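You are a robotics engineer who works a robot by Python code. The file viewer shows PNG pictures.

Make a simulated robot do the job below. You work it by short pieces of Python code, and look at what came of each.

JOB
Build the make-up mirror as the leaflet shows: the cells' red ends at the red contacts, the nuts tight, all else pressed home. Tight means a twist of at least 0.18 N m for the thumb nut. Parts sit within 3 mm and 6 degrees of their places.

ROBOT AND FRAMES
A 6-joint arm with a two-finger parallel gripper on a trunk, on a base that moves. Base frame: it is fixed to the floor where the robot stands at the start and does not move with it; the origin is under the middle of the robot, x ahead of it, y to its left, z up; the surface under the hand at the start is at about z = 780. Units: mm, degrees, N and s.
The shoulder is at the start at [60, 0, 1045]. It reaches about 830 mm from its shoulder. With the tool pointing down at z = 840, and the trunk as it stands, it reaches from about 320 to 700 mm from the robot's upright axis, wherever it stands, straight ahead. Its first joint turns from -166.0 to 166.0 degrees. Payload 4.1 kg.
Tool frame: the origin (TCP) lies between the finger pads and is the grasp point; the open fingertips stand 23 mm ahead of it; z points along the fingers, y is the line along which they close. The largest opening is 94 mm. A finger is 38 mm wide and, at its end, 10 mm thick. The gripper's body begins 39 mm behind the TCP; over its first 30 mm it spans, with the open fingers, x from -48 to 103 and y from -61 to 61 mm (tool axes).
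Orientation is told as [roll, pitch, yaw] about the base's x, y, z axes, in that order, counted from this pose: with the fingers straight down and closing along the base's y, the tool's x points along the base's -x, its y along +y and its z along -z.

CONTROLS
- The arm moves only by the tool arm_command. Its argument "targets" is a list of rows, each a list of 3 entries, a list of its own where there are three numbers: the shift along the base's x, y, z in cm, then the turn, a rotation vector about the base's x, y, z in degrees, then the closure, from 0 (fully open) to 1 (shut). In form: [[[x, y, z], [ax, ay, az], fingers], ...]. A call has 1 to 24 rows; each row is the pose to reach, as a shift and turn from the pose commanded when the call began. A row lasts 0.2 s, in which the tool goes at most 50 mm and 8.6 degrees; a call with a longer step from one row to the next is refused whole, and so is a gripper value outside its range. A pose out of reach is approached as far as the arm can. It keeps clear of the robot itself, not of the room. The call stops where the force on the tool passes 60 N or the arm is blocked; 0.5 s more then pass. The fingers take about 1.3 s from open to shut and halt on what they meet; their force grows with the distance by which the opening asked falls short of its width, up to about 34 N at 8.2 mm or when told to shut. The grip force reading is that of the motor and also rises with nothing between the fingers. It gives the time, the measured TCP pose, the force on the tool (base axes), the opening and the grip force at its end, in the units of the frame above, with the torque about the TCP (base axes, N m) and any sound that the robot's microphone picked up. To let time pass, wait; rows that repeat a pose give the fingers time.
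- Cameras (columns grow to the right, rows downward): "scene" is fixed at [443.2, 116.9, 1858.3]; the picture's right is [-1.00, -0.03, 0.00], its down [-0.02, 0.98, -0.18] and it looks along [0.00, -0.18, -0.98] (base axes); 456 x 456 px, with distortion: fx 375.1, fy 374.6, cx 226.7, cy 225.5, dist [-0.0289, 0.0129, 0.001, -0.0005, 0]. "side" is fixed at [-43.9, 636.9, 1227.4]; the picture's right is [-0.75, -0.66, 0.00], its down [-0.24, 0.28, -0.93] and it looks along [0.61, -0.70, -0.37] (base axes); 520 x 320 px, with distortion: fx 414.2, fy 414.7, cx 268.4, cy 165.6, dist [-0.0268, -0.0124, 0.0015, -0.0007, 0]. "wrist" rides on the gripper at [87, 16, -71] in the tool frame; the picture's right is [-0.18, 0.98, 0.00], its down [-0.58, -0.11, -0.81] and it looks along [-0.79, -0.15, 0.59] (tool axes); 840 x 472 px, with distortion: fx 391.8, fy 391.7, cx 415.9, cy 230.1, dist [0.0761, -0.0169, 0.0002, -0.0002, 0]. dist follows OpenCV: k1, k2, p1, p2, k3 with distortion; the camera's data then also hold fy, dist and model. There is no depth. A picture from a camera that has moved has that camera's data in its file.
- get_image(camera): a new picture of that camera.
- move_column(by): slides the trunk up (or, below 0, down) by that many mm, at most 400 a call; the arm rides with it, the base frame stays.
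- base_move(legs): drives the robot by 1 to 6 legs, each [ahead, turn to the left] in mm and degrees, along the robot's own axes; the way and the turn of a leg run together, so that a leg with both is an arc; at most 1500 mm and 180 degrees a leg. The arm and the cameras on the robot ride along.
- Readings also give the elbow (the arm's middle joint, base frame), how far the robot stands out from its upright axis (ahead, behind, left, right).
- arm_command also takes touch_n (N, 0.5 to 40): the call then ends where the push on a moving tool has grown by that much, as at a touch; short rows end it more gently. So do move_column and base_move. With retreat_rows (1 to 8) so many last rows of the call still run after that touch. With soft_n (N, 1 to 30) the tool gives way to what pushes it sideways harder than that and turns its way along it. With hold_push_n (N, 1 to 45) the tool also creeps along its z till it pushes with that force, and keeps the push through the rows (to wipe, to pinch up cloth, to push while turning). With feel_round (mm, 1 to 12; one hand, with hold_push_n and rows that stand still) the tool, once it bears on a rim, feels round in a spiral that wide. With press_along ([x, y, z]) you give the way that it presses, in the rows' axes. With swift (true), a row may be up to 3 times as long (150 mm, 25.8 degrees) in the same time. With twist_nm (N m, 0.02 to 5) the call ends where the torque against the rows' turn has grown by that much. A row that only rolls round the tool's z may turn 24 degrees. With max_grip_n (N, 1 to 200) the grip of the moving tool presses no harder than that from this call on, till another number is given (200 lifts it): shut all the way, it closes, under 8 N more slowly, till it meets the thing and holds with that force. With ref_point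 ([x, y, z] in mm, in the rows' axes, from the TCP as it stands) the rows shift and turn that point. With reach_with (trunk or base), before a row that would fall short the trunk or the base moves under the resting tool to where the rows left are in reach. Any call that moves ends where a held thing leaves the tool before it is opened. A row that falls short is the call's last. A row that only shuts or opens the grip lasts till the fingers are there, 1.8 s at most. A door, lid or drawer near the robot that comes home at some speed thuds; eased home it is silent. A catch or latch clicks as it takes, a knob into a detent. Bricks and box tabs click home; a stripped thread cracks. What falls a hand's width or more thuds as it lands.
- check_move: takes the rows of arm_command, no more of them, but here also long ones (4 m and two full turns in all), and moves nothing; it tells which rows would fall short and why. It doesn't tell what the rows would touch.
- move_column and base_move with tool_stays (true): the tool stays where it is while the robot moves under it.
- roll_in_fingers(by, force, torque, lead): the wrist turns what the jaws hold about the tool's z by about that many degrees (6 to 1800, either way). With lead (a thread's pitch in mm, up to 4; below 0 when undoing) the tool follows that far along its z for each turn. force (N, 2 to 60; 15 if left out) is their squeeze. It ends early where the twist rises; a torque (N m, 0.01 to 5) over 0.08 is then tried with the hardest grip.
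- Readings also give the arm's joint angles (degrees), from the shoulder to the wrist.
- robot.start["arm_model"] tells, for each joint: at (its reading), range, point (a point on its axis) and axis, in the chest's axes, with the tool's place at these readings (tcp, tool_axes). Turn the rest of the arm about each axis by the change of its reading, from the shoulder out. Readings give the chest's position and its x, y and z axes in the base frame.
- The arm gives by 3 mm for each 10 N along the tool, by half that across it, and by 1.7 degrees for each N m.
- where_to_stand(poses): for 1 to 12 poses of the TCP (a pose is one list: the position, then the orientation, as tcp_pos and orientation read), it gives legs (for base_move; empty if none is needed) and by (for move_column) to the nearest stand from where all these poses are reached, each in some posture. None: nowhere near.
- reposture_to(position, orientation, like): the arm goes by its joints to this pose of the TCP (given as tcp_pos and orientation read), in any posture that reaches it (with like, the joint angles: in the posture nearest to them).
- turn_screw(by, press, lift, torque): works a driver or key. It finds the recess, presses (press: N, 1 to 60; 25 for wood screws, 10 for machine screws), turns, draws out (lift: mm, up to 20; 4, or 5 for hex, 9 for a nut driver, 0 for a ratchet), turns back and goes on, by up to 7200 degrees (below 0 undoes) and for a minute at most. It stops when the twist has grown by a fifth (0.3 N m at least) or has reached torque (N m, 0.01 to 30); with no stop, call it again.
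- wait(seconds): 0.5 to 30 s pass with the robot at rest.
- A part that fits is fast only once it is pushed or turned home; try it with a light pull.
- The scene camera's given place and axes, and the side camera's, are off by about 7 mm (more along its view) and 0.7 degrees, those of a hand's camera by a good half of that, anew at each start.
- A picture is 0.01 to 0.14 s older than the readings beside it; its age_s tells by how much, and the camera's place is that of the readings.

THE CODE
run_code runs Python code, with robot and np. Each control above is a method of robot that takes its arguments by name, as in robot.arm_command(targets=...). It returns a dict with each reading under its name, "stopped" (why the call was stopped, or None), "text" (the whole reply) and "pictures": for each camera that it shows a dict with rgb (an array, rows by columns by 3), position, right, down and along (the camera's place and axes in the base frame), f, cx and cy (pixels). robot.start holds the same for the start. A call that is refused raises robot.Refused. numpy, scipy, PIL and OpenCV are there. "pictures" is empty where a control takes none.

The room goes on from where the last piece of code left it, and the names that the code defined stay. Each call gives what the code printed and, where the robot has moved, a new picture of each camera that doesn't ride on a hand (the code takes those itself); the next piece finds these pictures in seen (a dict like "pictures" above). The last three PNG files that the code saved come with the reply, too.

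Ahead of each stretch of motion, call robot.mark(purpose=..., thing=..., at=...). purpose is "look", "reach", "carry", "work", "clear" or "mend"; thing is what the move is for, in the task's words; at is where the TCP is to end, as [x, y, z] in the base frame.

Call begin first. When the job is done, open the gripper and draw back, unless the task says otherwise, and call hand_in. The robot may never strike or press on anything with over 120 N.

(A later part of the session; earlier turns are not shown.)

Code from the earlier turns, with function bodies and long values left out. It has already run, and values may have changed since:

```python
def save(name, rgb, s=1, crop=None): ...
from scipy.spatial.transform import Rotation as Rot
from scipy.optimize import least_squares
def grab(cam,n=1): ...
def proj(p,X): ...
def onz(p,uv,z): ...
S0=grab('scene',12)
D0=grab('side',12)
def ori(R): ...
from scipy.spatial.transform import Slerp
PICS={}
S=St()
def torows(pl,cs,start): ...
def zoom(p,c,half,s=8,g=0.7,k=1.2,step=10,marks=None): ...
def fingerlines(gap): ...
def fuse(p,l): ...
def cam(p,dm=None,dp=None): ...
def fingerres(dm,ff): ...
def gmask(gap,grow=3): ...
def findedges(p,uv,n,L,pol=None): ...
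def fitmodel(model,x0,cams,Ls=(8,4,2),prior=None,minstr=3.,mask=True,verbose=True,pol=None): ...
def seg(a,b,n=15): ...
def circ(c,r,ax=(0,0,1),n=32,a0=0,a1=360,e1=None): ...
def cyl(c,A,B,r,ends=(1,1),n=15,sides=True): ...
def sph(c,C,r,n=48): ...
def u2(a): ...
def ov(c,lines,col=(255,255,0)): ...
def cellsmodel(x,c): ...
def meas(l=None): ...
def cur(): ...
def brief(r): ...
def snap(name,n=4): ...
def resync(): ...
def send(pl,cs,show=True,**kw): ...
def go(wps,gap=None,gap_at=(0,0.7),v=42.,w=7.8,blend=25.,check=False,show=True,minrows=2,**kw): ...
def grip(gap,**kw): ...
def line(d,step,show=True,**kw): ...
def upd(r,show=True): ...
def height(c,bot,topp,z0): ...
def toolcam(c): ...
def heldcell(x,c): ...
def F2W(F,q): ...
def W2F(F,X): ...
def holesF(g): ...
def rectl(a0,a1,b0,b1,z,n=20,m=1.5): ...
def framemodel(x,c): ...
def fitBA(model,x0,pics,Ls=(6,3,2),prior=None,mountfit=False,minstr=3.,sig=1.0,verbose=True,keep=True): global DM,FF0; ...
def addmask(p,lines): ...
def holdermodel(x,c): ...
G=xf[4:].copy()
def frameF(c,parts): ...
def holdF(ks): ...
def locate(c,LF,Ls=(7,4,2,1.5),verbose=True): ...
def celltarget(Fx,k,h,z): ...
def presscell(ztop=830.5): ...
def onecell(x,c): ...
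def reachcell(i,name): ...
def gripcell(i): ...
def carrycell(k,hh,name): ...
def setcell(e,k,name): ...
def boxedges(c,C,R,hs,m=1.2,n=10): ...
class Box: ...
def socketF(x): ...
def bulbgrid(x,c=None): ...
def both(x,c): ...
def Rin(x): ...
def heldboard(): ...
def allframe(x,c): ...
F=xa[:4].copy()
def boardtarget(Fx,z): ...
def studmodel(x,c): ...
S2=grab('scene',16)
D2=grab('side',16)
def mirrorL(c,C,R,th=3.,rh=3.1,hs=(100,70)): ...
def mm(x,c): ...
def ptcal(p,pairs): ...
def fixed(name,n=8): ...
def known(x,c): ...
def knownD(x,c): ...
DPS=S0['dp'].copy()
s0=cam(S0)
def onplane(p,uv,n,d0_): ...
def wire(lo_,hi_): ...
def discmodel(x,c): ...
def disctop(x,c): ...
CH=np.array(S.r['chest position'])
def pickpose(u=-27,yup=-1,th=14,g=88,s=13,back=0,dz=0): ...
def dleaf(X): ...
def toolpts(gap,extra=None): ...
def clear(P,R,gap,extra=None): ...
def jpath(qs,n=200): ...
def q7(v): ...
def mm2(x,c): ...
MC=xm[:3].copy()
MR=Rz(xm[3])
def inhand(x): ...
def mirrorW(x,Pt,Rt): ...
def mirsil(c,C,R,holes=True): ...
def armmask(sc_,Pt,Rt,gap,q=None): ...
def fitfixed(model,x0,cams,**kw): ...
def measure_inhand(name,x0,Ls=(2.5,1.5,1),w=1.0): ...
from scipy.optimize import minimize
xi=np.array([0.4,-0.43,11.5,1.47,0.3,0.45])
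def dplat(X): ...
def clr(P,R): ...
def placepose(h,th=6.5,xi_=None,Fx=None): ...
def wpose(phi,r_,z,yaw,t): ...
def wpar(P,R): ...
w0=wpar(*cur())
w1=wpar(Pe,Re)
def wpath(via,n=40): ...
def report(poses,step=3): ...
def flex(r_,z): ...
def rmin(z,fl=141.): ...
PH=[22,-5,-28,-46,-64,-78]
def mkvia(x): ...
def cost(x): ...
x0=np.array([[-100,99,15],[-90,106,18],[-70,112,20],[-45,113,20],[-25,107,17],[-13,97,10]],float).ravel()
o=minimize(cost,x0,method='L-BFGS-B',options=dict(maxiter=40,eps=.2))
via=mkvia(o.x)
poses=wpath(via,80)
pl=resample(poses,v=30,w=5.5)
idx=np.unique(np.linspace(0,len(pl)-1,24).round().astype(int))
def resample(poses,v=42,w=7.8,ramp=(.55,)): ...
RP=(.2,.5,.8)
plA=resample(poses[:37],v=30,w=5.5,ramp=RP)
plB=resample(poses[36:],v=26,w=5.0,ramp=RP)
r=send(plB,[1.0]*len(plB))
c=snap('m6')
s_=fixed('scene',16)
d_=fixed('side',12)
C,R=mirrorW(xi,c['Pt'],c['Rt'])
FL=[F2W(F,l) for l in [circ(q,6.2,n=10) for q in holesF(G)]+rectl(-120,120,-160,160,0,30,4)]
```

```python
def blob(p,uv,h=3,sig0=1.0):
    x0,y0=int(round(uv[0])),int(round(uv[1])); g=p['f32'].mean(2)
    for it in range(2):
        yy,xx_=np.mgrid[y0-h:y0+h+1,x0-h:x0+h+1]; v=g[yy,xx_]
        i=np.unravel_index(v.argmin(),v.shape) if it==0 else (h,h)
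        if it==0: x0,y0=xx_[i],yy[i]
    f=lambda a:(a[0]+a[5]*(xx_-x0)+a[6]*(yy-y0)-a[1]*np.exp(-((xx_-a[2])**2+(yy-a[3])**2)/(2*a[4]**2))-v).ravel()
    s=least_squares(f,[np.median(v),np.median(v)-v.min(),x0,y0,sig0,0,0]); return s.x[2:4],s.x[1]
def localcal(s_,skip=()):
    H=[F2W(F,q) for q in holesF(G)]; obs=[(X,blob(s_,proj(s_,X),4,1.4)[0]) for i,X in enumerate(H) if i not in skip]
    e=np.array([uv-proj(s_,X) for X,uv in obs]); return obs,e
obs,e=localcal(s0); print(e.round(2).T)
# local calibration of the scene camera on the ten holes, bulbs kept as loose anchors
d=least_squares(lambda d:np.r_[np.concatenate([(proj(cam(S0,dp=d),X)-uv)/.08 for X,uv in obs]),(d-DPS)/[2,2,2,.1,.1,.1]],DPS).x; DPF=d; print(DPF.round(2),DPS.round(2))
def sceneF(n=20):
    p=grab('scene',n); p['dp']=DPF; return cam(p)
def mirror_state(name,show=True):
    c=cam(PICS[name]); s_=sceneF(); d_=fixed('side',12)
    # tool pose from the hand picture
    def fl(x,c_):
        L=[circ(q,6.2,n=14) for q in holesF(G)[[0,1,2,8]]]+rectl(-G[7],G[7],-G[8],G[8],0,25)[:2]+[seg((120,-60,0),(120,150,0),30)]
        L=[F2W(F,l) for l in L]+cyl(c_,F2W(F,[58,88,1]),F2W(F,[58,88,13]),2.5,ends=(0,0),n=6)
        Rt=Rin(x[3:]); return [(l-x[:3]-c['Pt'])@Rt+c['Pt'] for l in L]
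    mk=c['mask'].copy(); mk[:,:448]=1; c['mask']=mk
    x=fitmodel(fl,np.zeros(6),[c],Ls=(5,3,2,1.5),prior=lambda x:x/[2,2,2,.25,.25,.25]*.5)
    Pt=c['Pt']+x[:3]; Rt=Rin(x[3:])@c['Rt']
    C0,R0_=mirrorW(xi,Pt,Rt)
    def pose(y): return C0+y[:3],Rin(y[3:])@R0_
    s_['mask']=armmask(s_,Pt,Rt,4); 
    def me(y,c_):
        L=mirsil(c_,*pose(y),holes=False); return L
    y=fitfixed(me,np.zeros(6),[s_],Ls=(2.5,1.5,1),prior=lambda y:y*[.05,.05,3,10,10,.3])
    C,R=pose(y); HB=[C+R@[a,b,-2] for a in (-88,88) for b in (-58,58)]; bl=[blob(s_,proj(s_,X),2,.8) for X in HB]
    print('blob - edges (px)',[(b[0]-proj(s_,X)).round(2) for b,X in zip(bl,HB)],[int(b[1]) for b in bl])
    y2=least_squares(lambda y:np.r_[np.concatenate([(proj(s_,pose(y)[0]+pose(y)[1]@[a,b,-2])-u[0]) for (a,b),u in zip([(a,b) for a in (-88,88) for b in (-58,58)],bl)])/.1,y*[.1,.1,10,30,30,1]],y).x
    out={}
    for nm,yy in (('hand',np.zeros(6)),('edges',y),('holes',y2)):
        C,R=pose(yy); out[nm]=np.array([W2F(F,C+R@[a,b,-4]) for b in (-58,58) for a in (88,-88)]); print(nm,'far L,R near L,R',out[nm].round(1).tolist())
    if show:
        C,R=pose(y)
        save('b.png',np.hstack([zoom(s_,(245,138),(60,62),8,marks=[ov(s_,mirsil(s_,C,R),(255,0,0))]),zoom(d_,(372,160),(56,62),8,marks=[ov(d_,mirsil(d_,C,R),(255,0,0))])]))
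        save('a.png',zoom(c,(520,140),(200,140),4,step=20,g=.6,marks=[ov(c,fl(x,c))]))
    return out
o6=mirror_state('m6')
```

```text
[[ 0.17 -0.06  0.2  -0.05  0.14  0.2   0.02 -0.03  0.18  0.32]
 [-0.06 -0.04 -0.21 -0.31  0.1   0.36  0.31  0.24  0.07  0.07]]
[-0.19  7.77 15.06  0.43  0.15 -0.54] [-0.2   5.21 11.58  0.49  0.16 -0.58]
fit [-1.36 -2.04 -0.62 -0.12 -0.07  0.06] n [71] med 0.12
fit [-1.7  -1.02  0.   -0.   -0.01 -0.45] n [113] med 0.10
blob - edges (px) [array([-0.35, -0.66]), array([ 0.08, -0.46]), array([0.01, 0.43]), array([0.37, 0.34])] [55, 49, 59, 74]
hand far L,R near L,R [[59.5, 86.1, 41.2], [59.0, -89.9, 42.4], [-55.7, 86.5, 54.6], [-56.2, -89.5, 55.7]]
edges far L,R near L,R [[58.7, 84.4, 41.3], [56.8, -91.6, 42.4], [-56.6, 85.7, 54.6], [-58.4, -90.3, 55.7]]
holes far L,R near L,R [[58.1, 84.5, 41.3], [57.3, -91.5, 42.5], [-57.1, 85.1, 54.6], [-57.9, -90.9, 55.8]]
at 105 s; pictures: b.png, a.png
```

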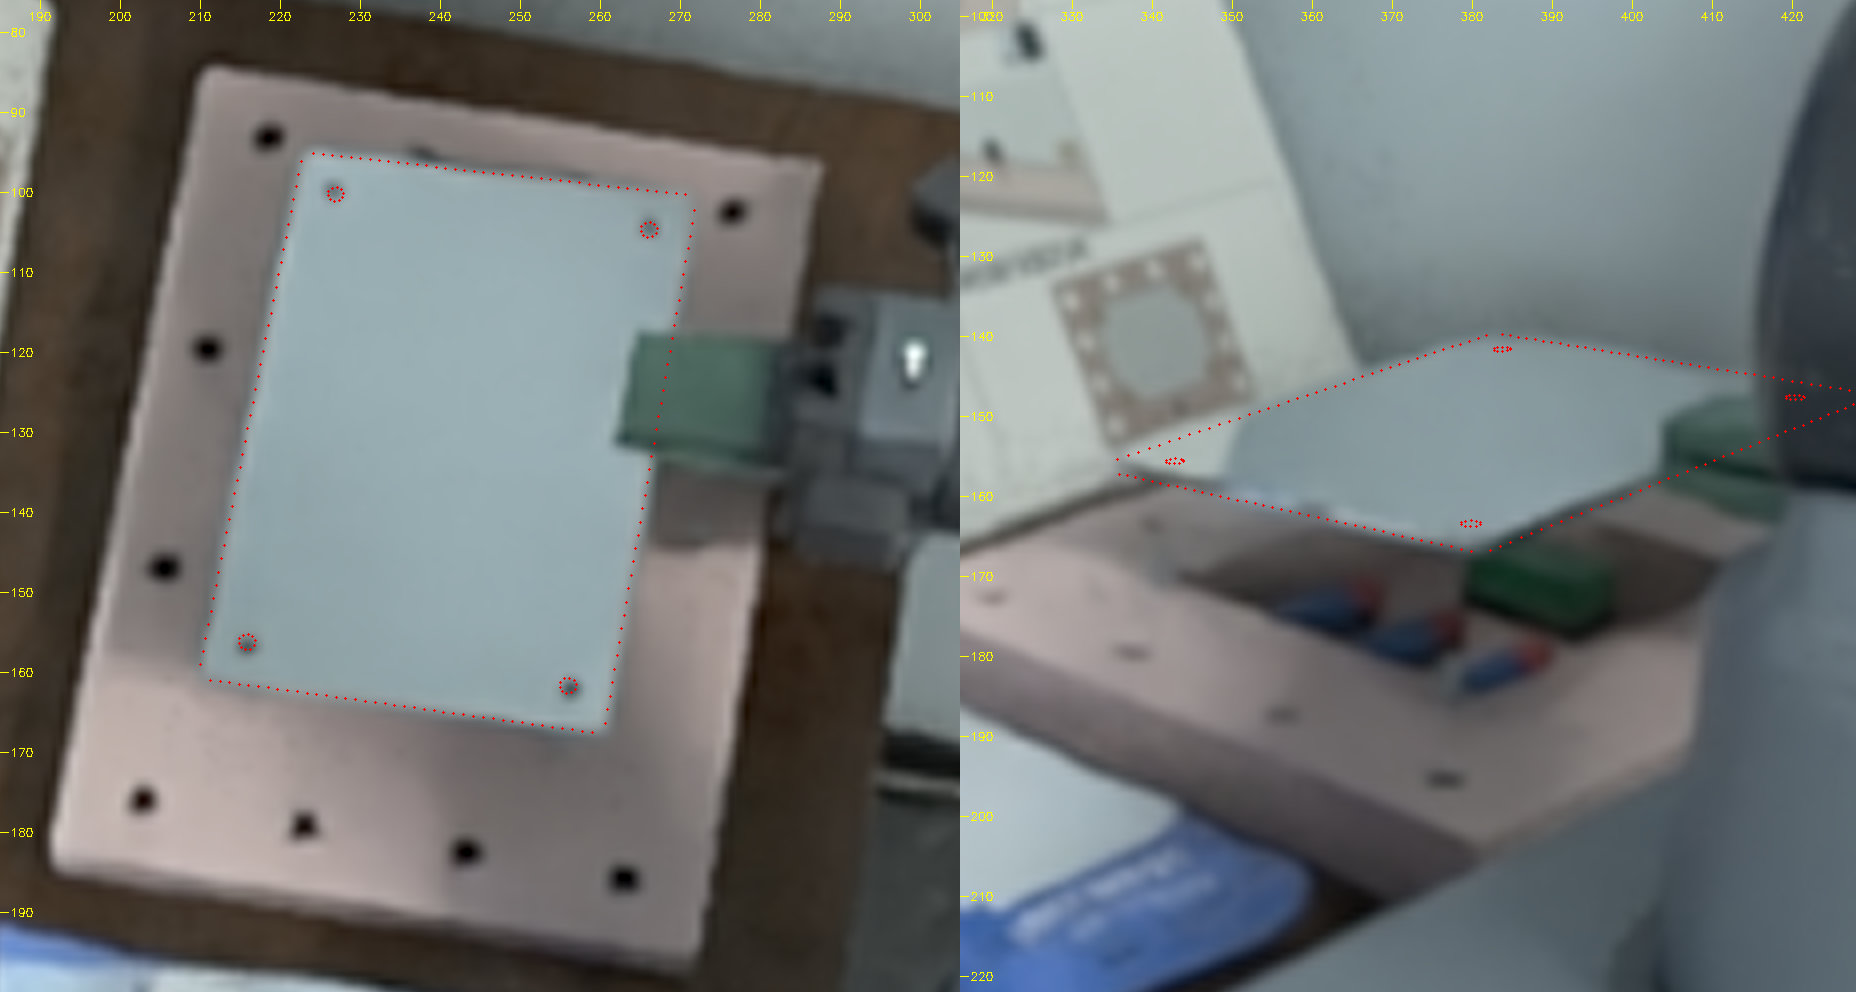

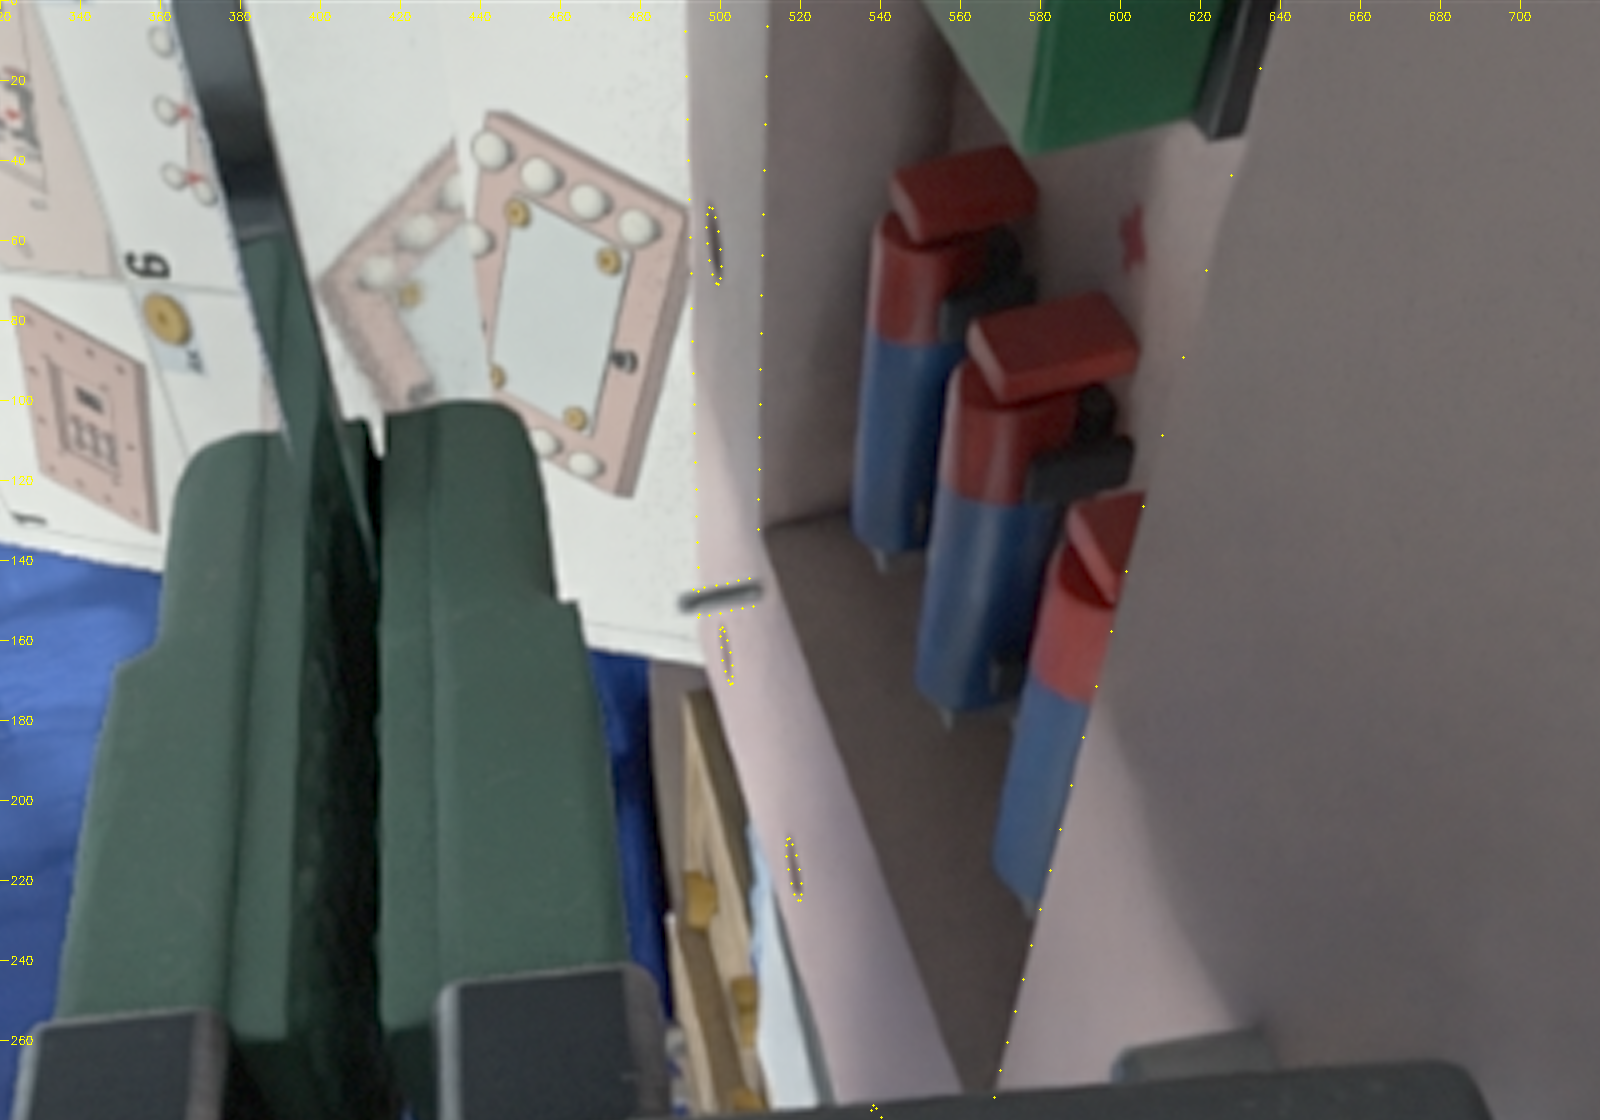

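```python
def rigid(A,B):
    ca,cb=A.mean(0),B.mean(0); R,_=Rot.align_vectors(B-cb,A-ca); R=R.as_matrix(); return R,cb-R@ca
def holes_target(h,th=6.5,da=0,db=0):
    t=np.radians(th); return np.array([[57.9+da,88+db,h],[57.9+da,-88+db,h],[57.9+da-116*np.cos(t),88+db,h+116*np.sin(t)],[57.9+da-116*np.cos(t),-88+db,h+116*np.sin(t)]])
def corrected(est,tgt):
    R,t=rigid(F2W(F,est),F2W(F,tgt)); return R@S.P+t,R@S.R
est=0.2*o6['hand']+0.4*o6['edges']+0.4*o6['holes']
P,R=corrected(est,holes_target(21)); print(P-S.P,ori(R))
r=go([(P,R)],v=5,touch_n=4)
c=snap('m7'); print(c['Pt'],S.P)
o7=mirror_state('m7')
```

```text
[  0.31481976   2.13378605 -21.24104895] [-85.06471217  -0.38326758  81.03270788]
t=106.8 P=[ 320.8 -338.9  850.1] o=[-84.9  -0.4  81. ] F=[0.6, 0.0, -2.3] T=[-0.05, 0.26, 0.01] gap=3.4 gf=33.9
[ 321.25393564 -339.91822473  850.17092283] [ 319.73917366 -340.10477744  851.14001982]
fit [ 0.78 -0.99 -1.37 -0.06 -0.1  -0.01] n [57] med 0.12
fit [-3.37 -1.74  0.02 -0.01 -0.   -0.19] n [119] med 0.09
blob - edges (px) [array([-0.07, -0.63]), array([-0.04, -0.76]), array([-0.22,  0.5 ]), array([0.22, 0.33])] [49, 21, 66, 68]
hand far L,R near L,R [[59.5, 90.6, 21.8], [60.6, -85.4, 21.5], [-55.8, 89.9, 34.8], [-54.7, -86.1, 34.5]]
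edges far L,R near L,R [[56.7, 88.2, 21.8], [57.2, -87.8, 21.5], [-58.6, 87.8, 34.8], [-58.0, -88.2, 34.5]]
holes far L,R near L,R [[56.5, 88.1, 21.8], [57.7, -87.9, 21.6], [-58.8, 87.3, 34.8], [-57.5, -88.7, 34.6]]
at 107 s; pictures: scene, side, b.png, a.png
```

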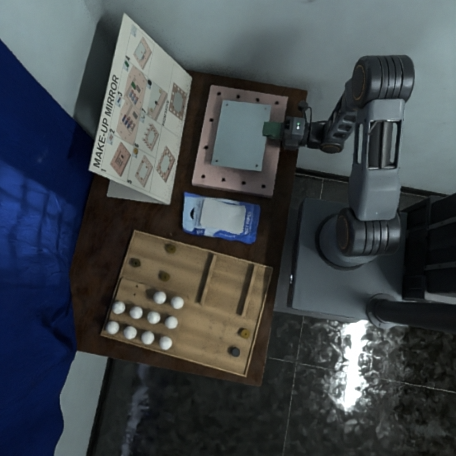

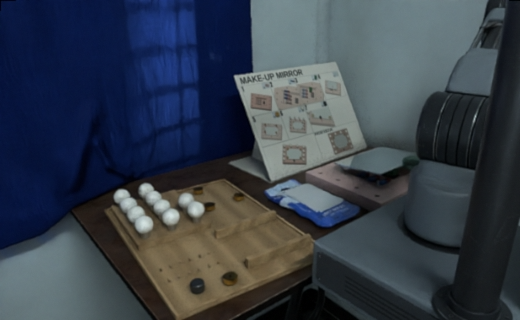

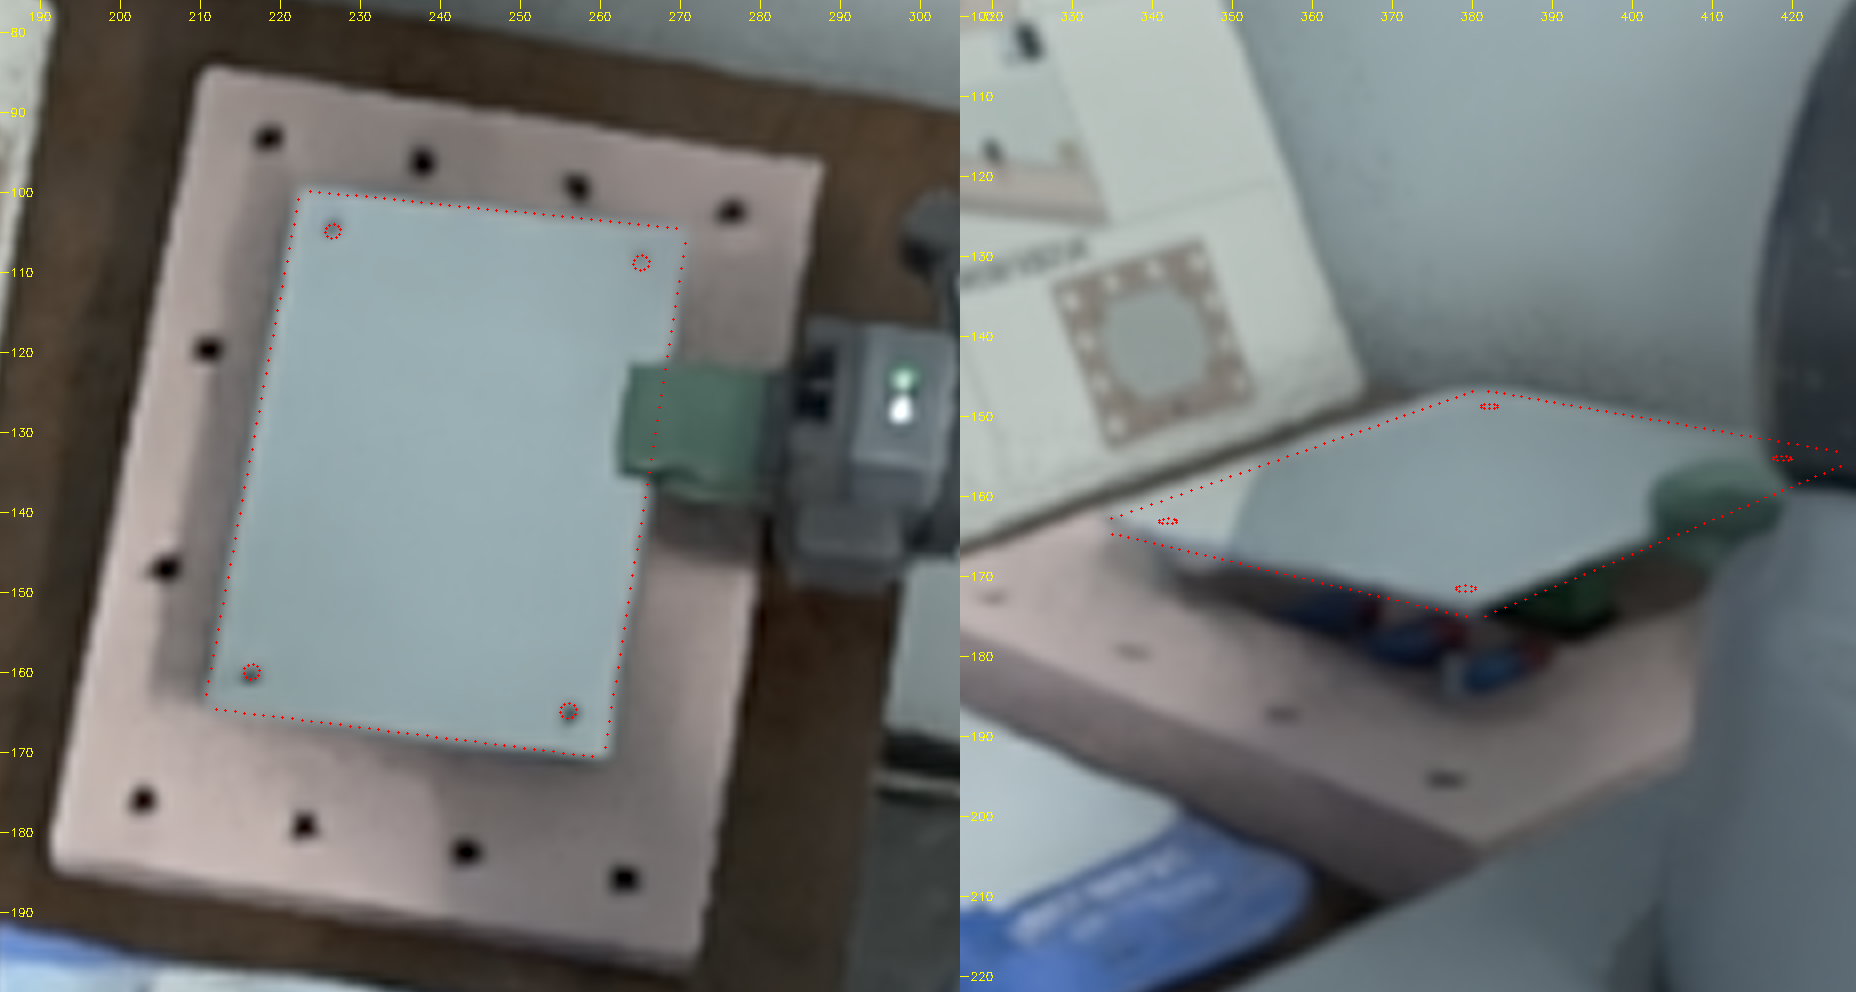

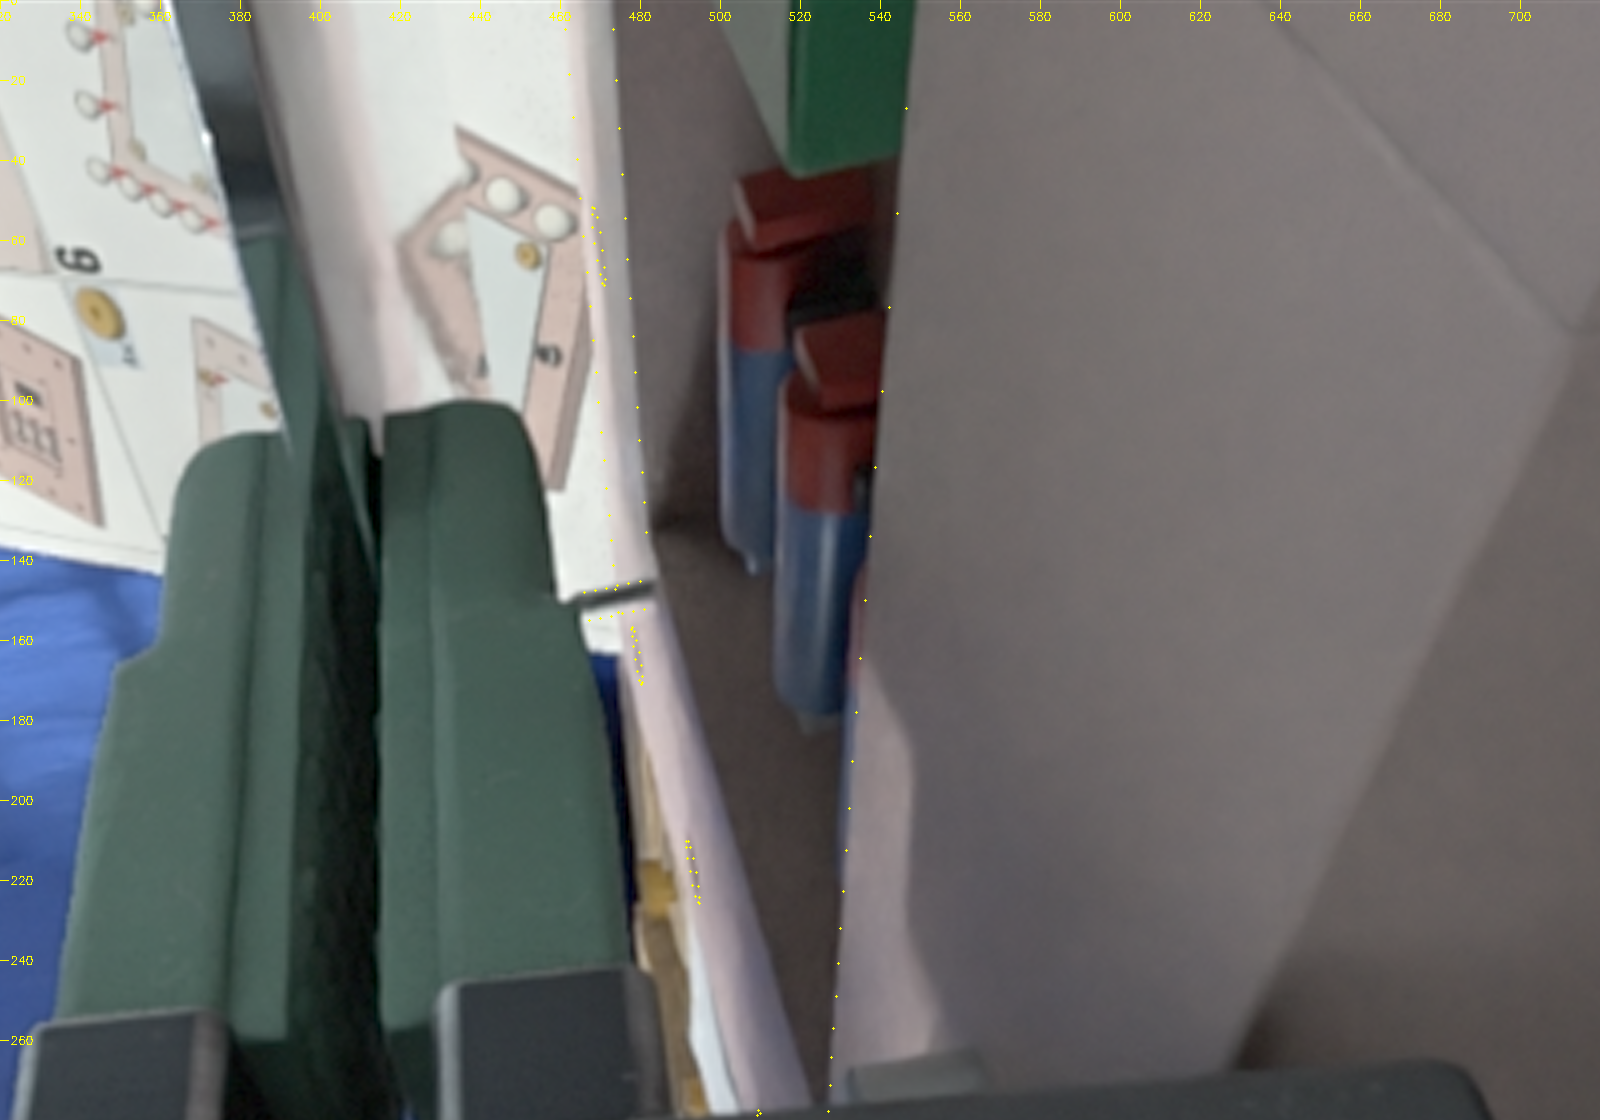

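```python
S2['dp']=DPS; s2=cam(S2); d2=cam(D2); d0=cam(D0)
for a in (88,-88):
    for b in (58,-58):
        X=MC+MR@[a,b,-1]; u,amp=blob(s2,proj(s2,X),2,.8); print((a,b),'scene',((onz(s2,u,MC[2]-1.5)-MC)@MR).round(1),int(amp))
for a,b in ((-88,58),(-88,-58)):
    X=MC+MR@[a,b,0]; u,amp=blob(d0,proj(d0,X),2,.8); print((a,b),'side',((onz(d0,u,MC[2]-.3)-MC)@MR).round(1),int(amp))
def ml(x,c): return [MC+l@MR.T for l in [seg((x[0],-65,0),(x[0],65,0),40),seg((-x[1],-65,0),(-x[1],65,0),40),seg((-95,x[2],0),(95,x[2],0),40),seg((-95,-x[3],0),(95,-x[3],0),40)]]
fitmodel(ml,[103,103,73,73],[s2],Ls=(2,1))
def studs2(x,c):
    L=[]
    for (s,t_),(a,b) in zip(((-1,1),(-1,-1),(1,1)),x[:6].reshape(3,2)):
        A=F2W(F,[a,b,0]); L+=cyl(c,A+[0,0,2],A+[0,0,12.5],x[6],ends=(0,0),n=14)
    return L
cs_=[cam(PICS[k]) for k in ('w8','w14','b2','b3','b4','b5','cp-1','cp0')]
xs2=fitmodel(studs2,[-58.2,88.3,-58.2,-88.3,58.2,88.3,2.5],cs_,Ls=(2.5,1.5,1.5),prior=lambda x:[(x[6]-2.5)*20])
save('a.png',np.hstack([zoom(cs_[1],(245,30),(35,30),8,marks=[ov(cs_[1],studs2(xs2,cs_[1]))]),zoom(cs_[2],(757,156),(35,30),8,marks=[ov(cs_[2],studs2(xs2,cs_[2]))]),zoom(cs_[3],(135,30),(35,30),8,marks=[ov(cs_[3],studs2(xs2,cs_[3]))])]))
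```

```text
(88, 58) scene [88.  57.3 -1.5] 41
(88, -58) scene [ 87.3 -58.6  -1.5] 63
(-88, 58) scene [-89.3  57.4  -1.5] 16
(-88, -58) scene [-89.8 -59.1  -1.5] 73
(-88, 58) side [-86.8  59.3  -0.3] 56
(-88, -58) side [-88.  -57.5  -0.3] 35
fit [102.86 105.25  72.89  72.35] n [130] med 0.06
fit [-57.92  88.73 -57.84 -88.37  70.84  99.17   2.32] n [16, 19, 0, 10, 17, 1, 8, 17] med 0.10
at 107 s; pictures: a.png
```

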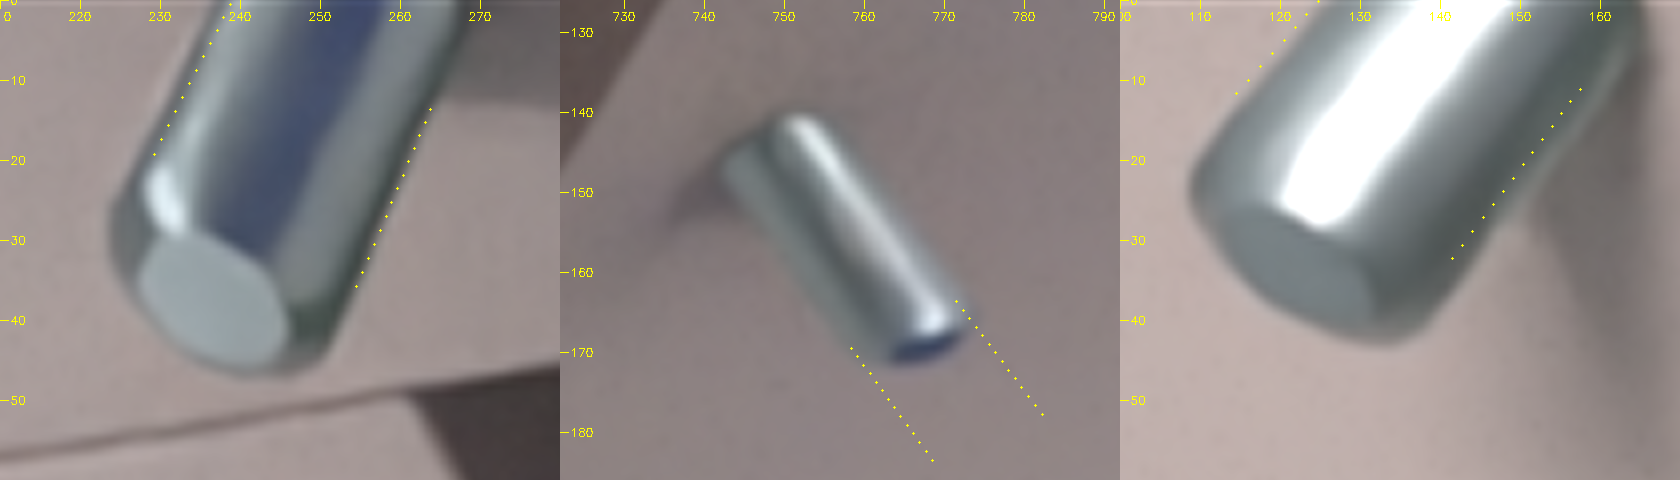

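```python
est=0.5*o7['edges']+0.5*o7['holes']
P,R=corrected(est,holes_target(18.5,db=-0.0)); print(P-S.P,ori(R))
pl=[(S.P+(P-S.P)*.6,R,0),(P,R,0)]+[(P+[0,0,-d_],R,0) for d_ in (1.5,3,4.5,6,7.5,7.5,7.5)]
r=send(pl,[1.0]*len(pl))
c=snap('m8'); print(c['Pt'],S.P)
o8=mirror_state('m8')
```

```text
[ 0.84244734  0.46609801 -2.97238612] [-84.9937385   -0.31073716  80.74101347]
t=108.7 P=[ 321.3 -339.6  839.6] o=[-84.9  -0.5  80.8] F=[-0.1, -0.7, -1.8] T=[-0.01, 0.2, -0.06] gap=3.4 gf=33.5
   >> ['mean force: [0.12, -0.18, -2.99]']
[ 321.73138977 -340.53273359  839.98817681] [ 320.581621   -339.63867943  840.6676337 ]
fit [-0.05 -7.38 -1.24 -0.08 -0.11  0.  ] n [44] med 0.13
fit [-2.74  4.9   0.02 -0.   -0.   -0.09] n [119] med 0.07
blob - edges (px) [array([ 0.21, -0.36]), array([ 0.15, -0.41]), array([-0.05,  0.05]), array([-0.  ,  0.29])] [44, 62, 51, 81]
hand far L,R near L,R [[60.6, 83.2, 11.9], [61.1, -92.8, 11.5], [-54.7, 82.8, 24.8], [-54.2, -93.2, 24.4]]
edges far L,R near L,R [[57.3, 87.5, 11.9], [57.5, -88.5, 11.5], [-58.0, 87.3, 24.9], [-57.8, -88.7, 24.4]]
holes far L,R near L,R [[57.3, 87.0, 11.9], [57.1, -89.0, 11.5], [-58.0, 87.1, 24.8], [-58.2, -88.9, 24.5]]
at 109 s; pictures: scene, side, b.png, a.png
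```

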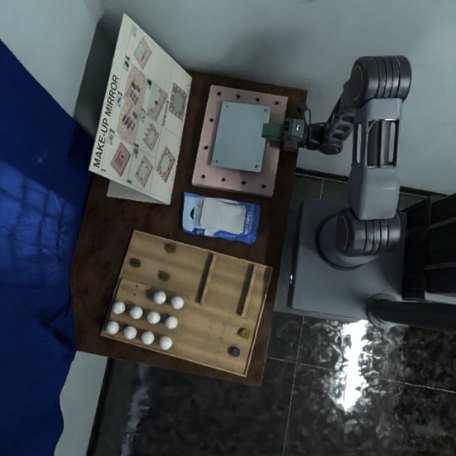

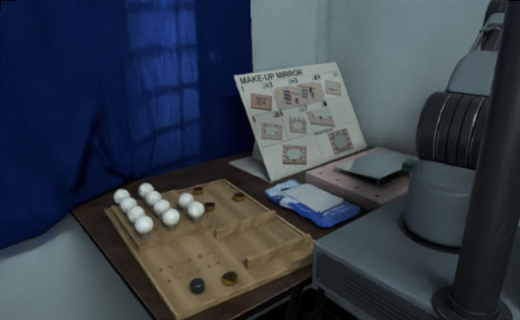

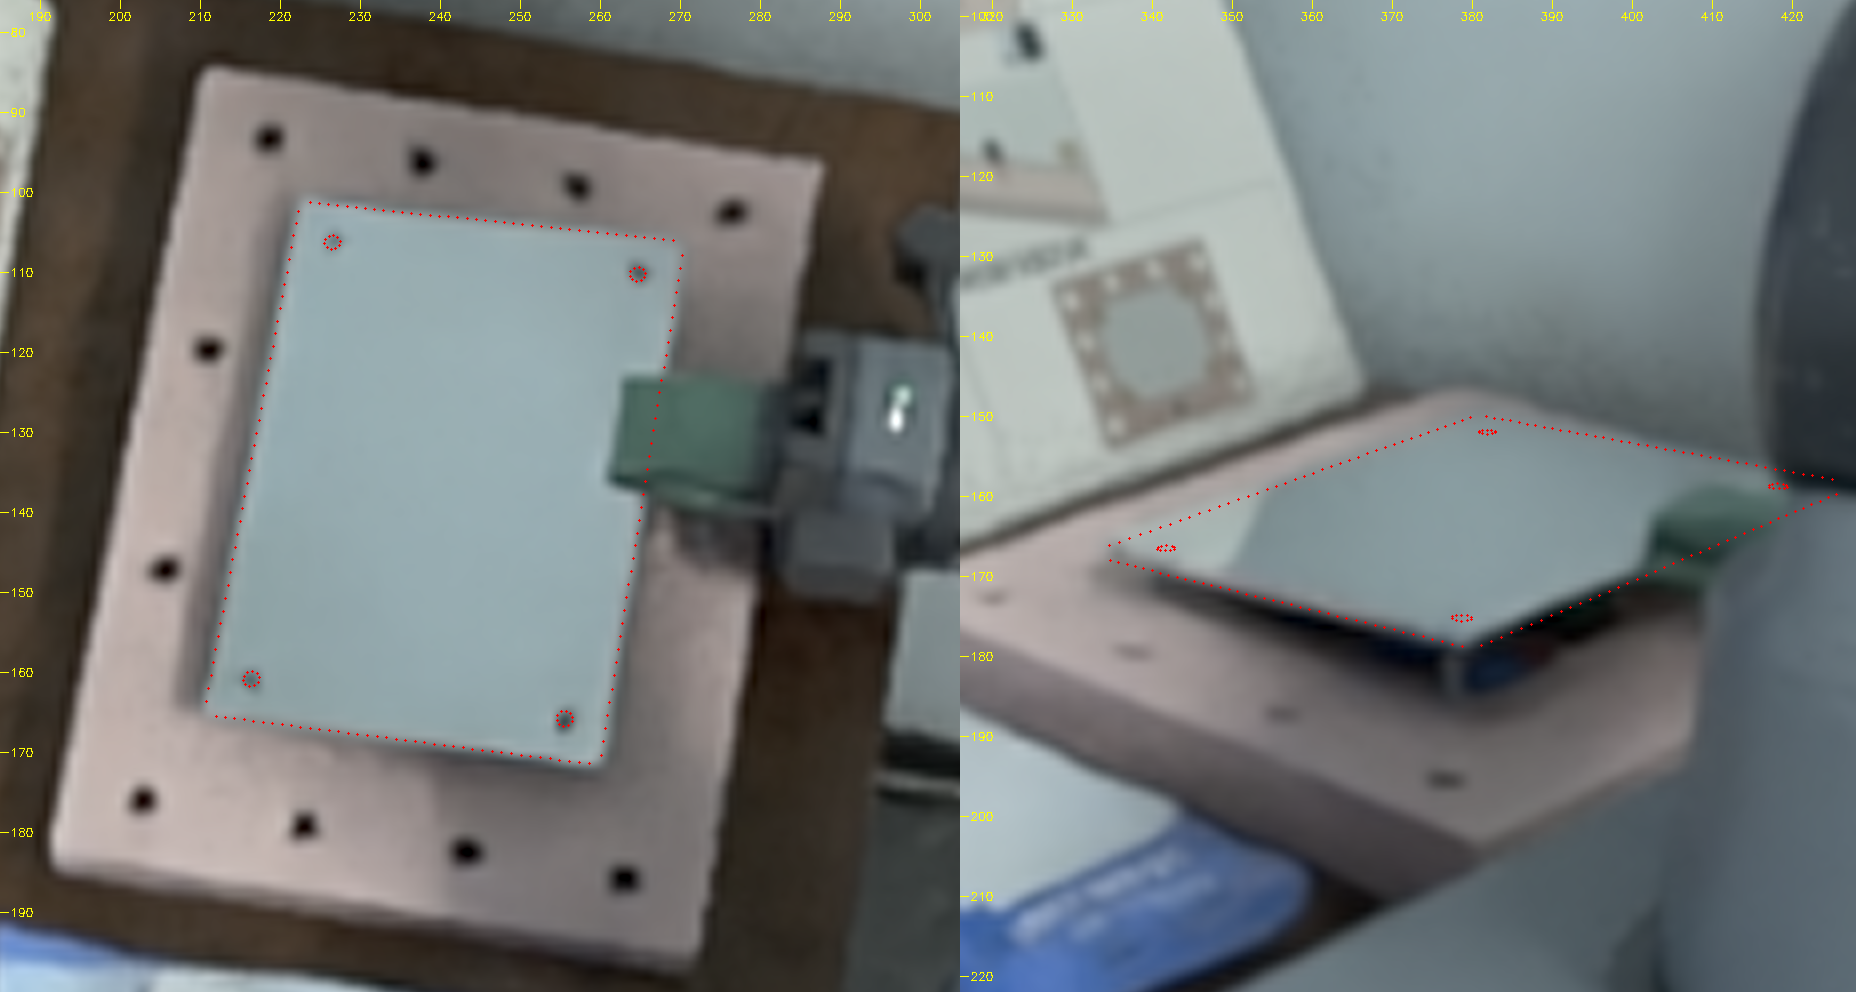

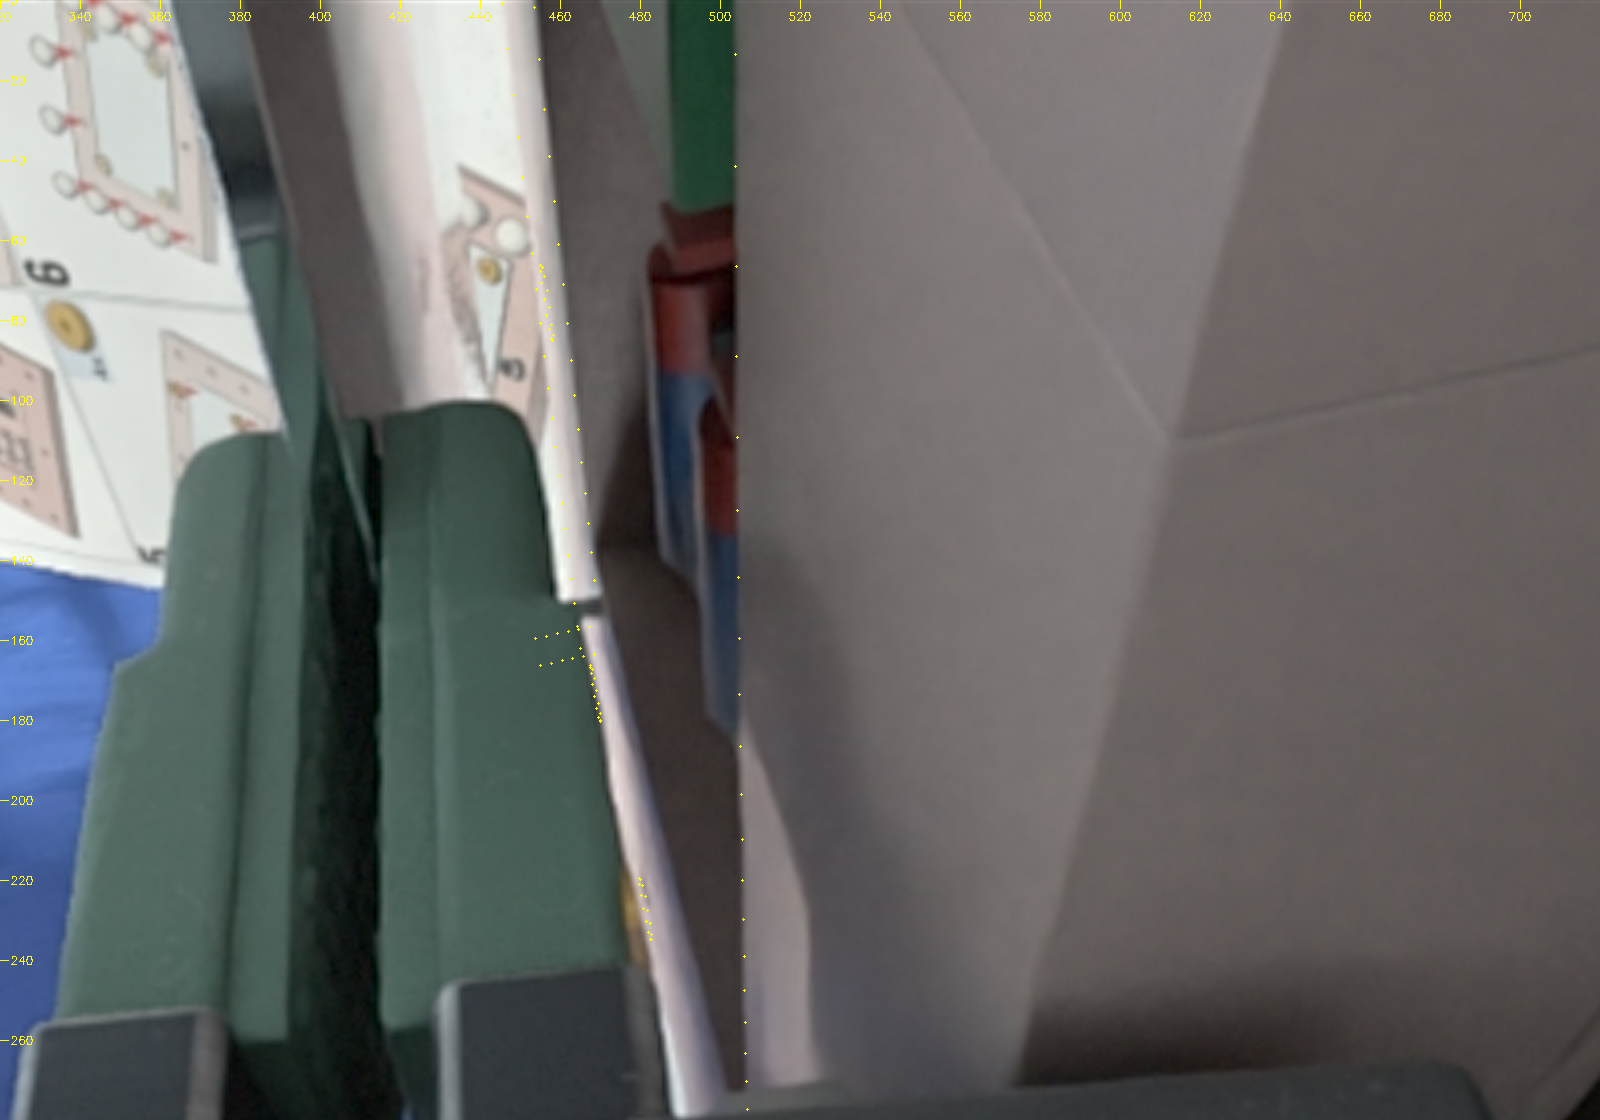

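```python
P=S.P+F2W(np.r_[0,0,0,F[3]],[0.35,0.45,0]); R=S.R
pl=[(P+[0,0,-d_],R,0) for d_ in (1,2.5,4,5.5,7,8,8,8)]
r=send(pl,[1.0]*len(pl),touch_n=5)
c=snap('m9'); print(c['Pt'],S.P)
r=upd(robot.wait(seconds=0.5))
s_=sceneF(); d_=fixed('side',12)
save('b.png',np.hstack([zoom(s_,(245,138),(60,62),8),zoom(d_,(372,160),(56,62),8)]))
save('a.png',np.hstack([zoom(cam(PICS[k]),(440,100),(70,100),5,step=20,g=.6) for k in ('m8','m9')]))
```

```text
t=110.5 P=[ 321.9 -339.   832.9] o=[-84.9  -0.3  80.6] F=[0.3, -1.4, -2.6] T=[-0.13, 0.2, -0.22] gap=3.4 gf=33.9
   >> ['mean force: [0.48, -2.15, -2.76]']
[ 321.99991004 -339.65174935  833.19700979] [ 320.99699277 -339.2482101   832.6676337 ]
t=111.0 P=[ 321.9 -338.6  832.8] o=[-84.9  -0.3  80.5] F=[1.0, -2.2, -2.7] T=[-0.09, 0.2, -0.24] gap=3.4 gf=34.3
   >> ['mean force: [0.21, -1.94, -2.64]']
at 111 s; pictures: scene, side, b.png, a.png
```

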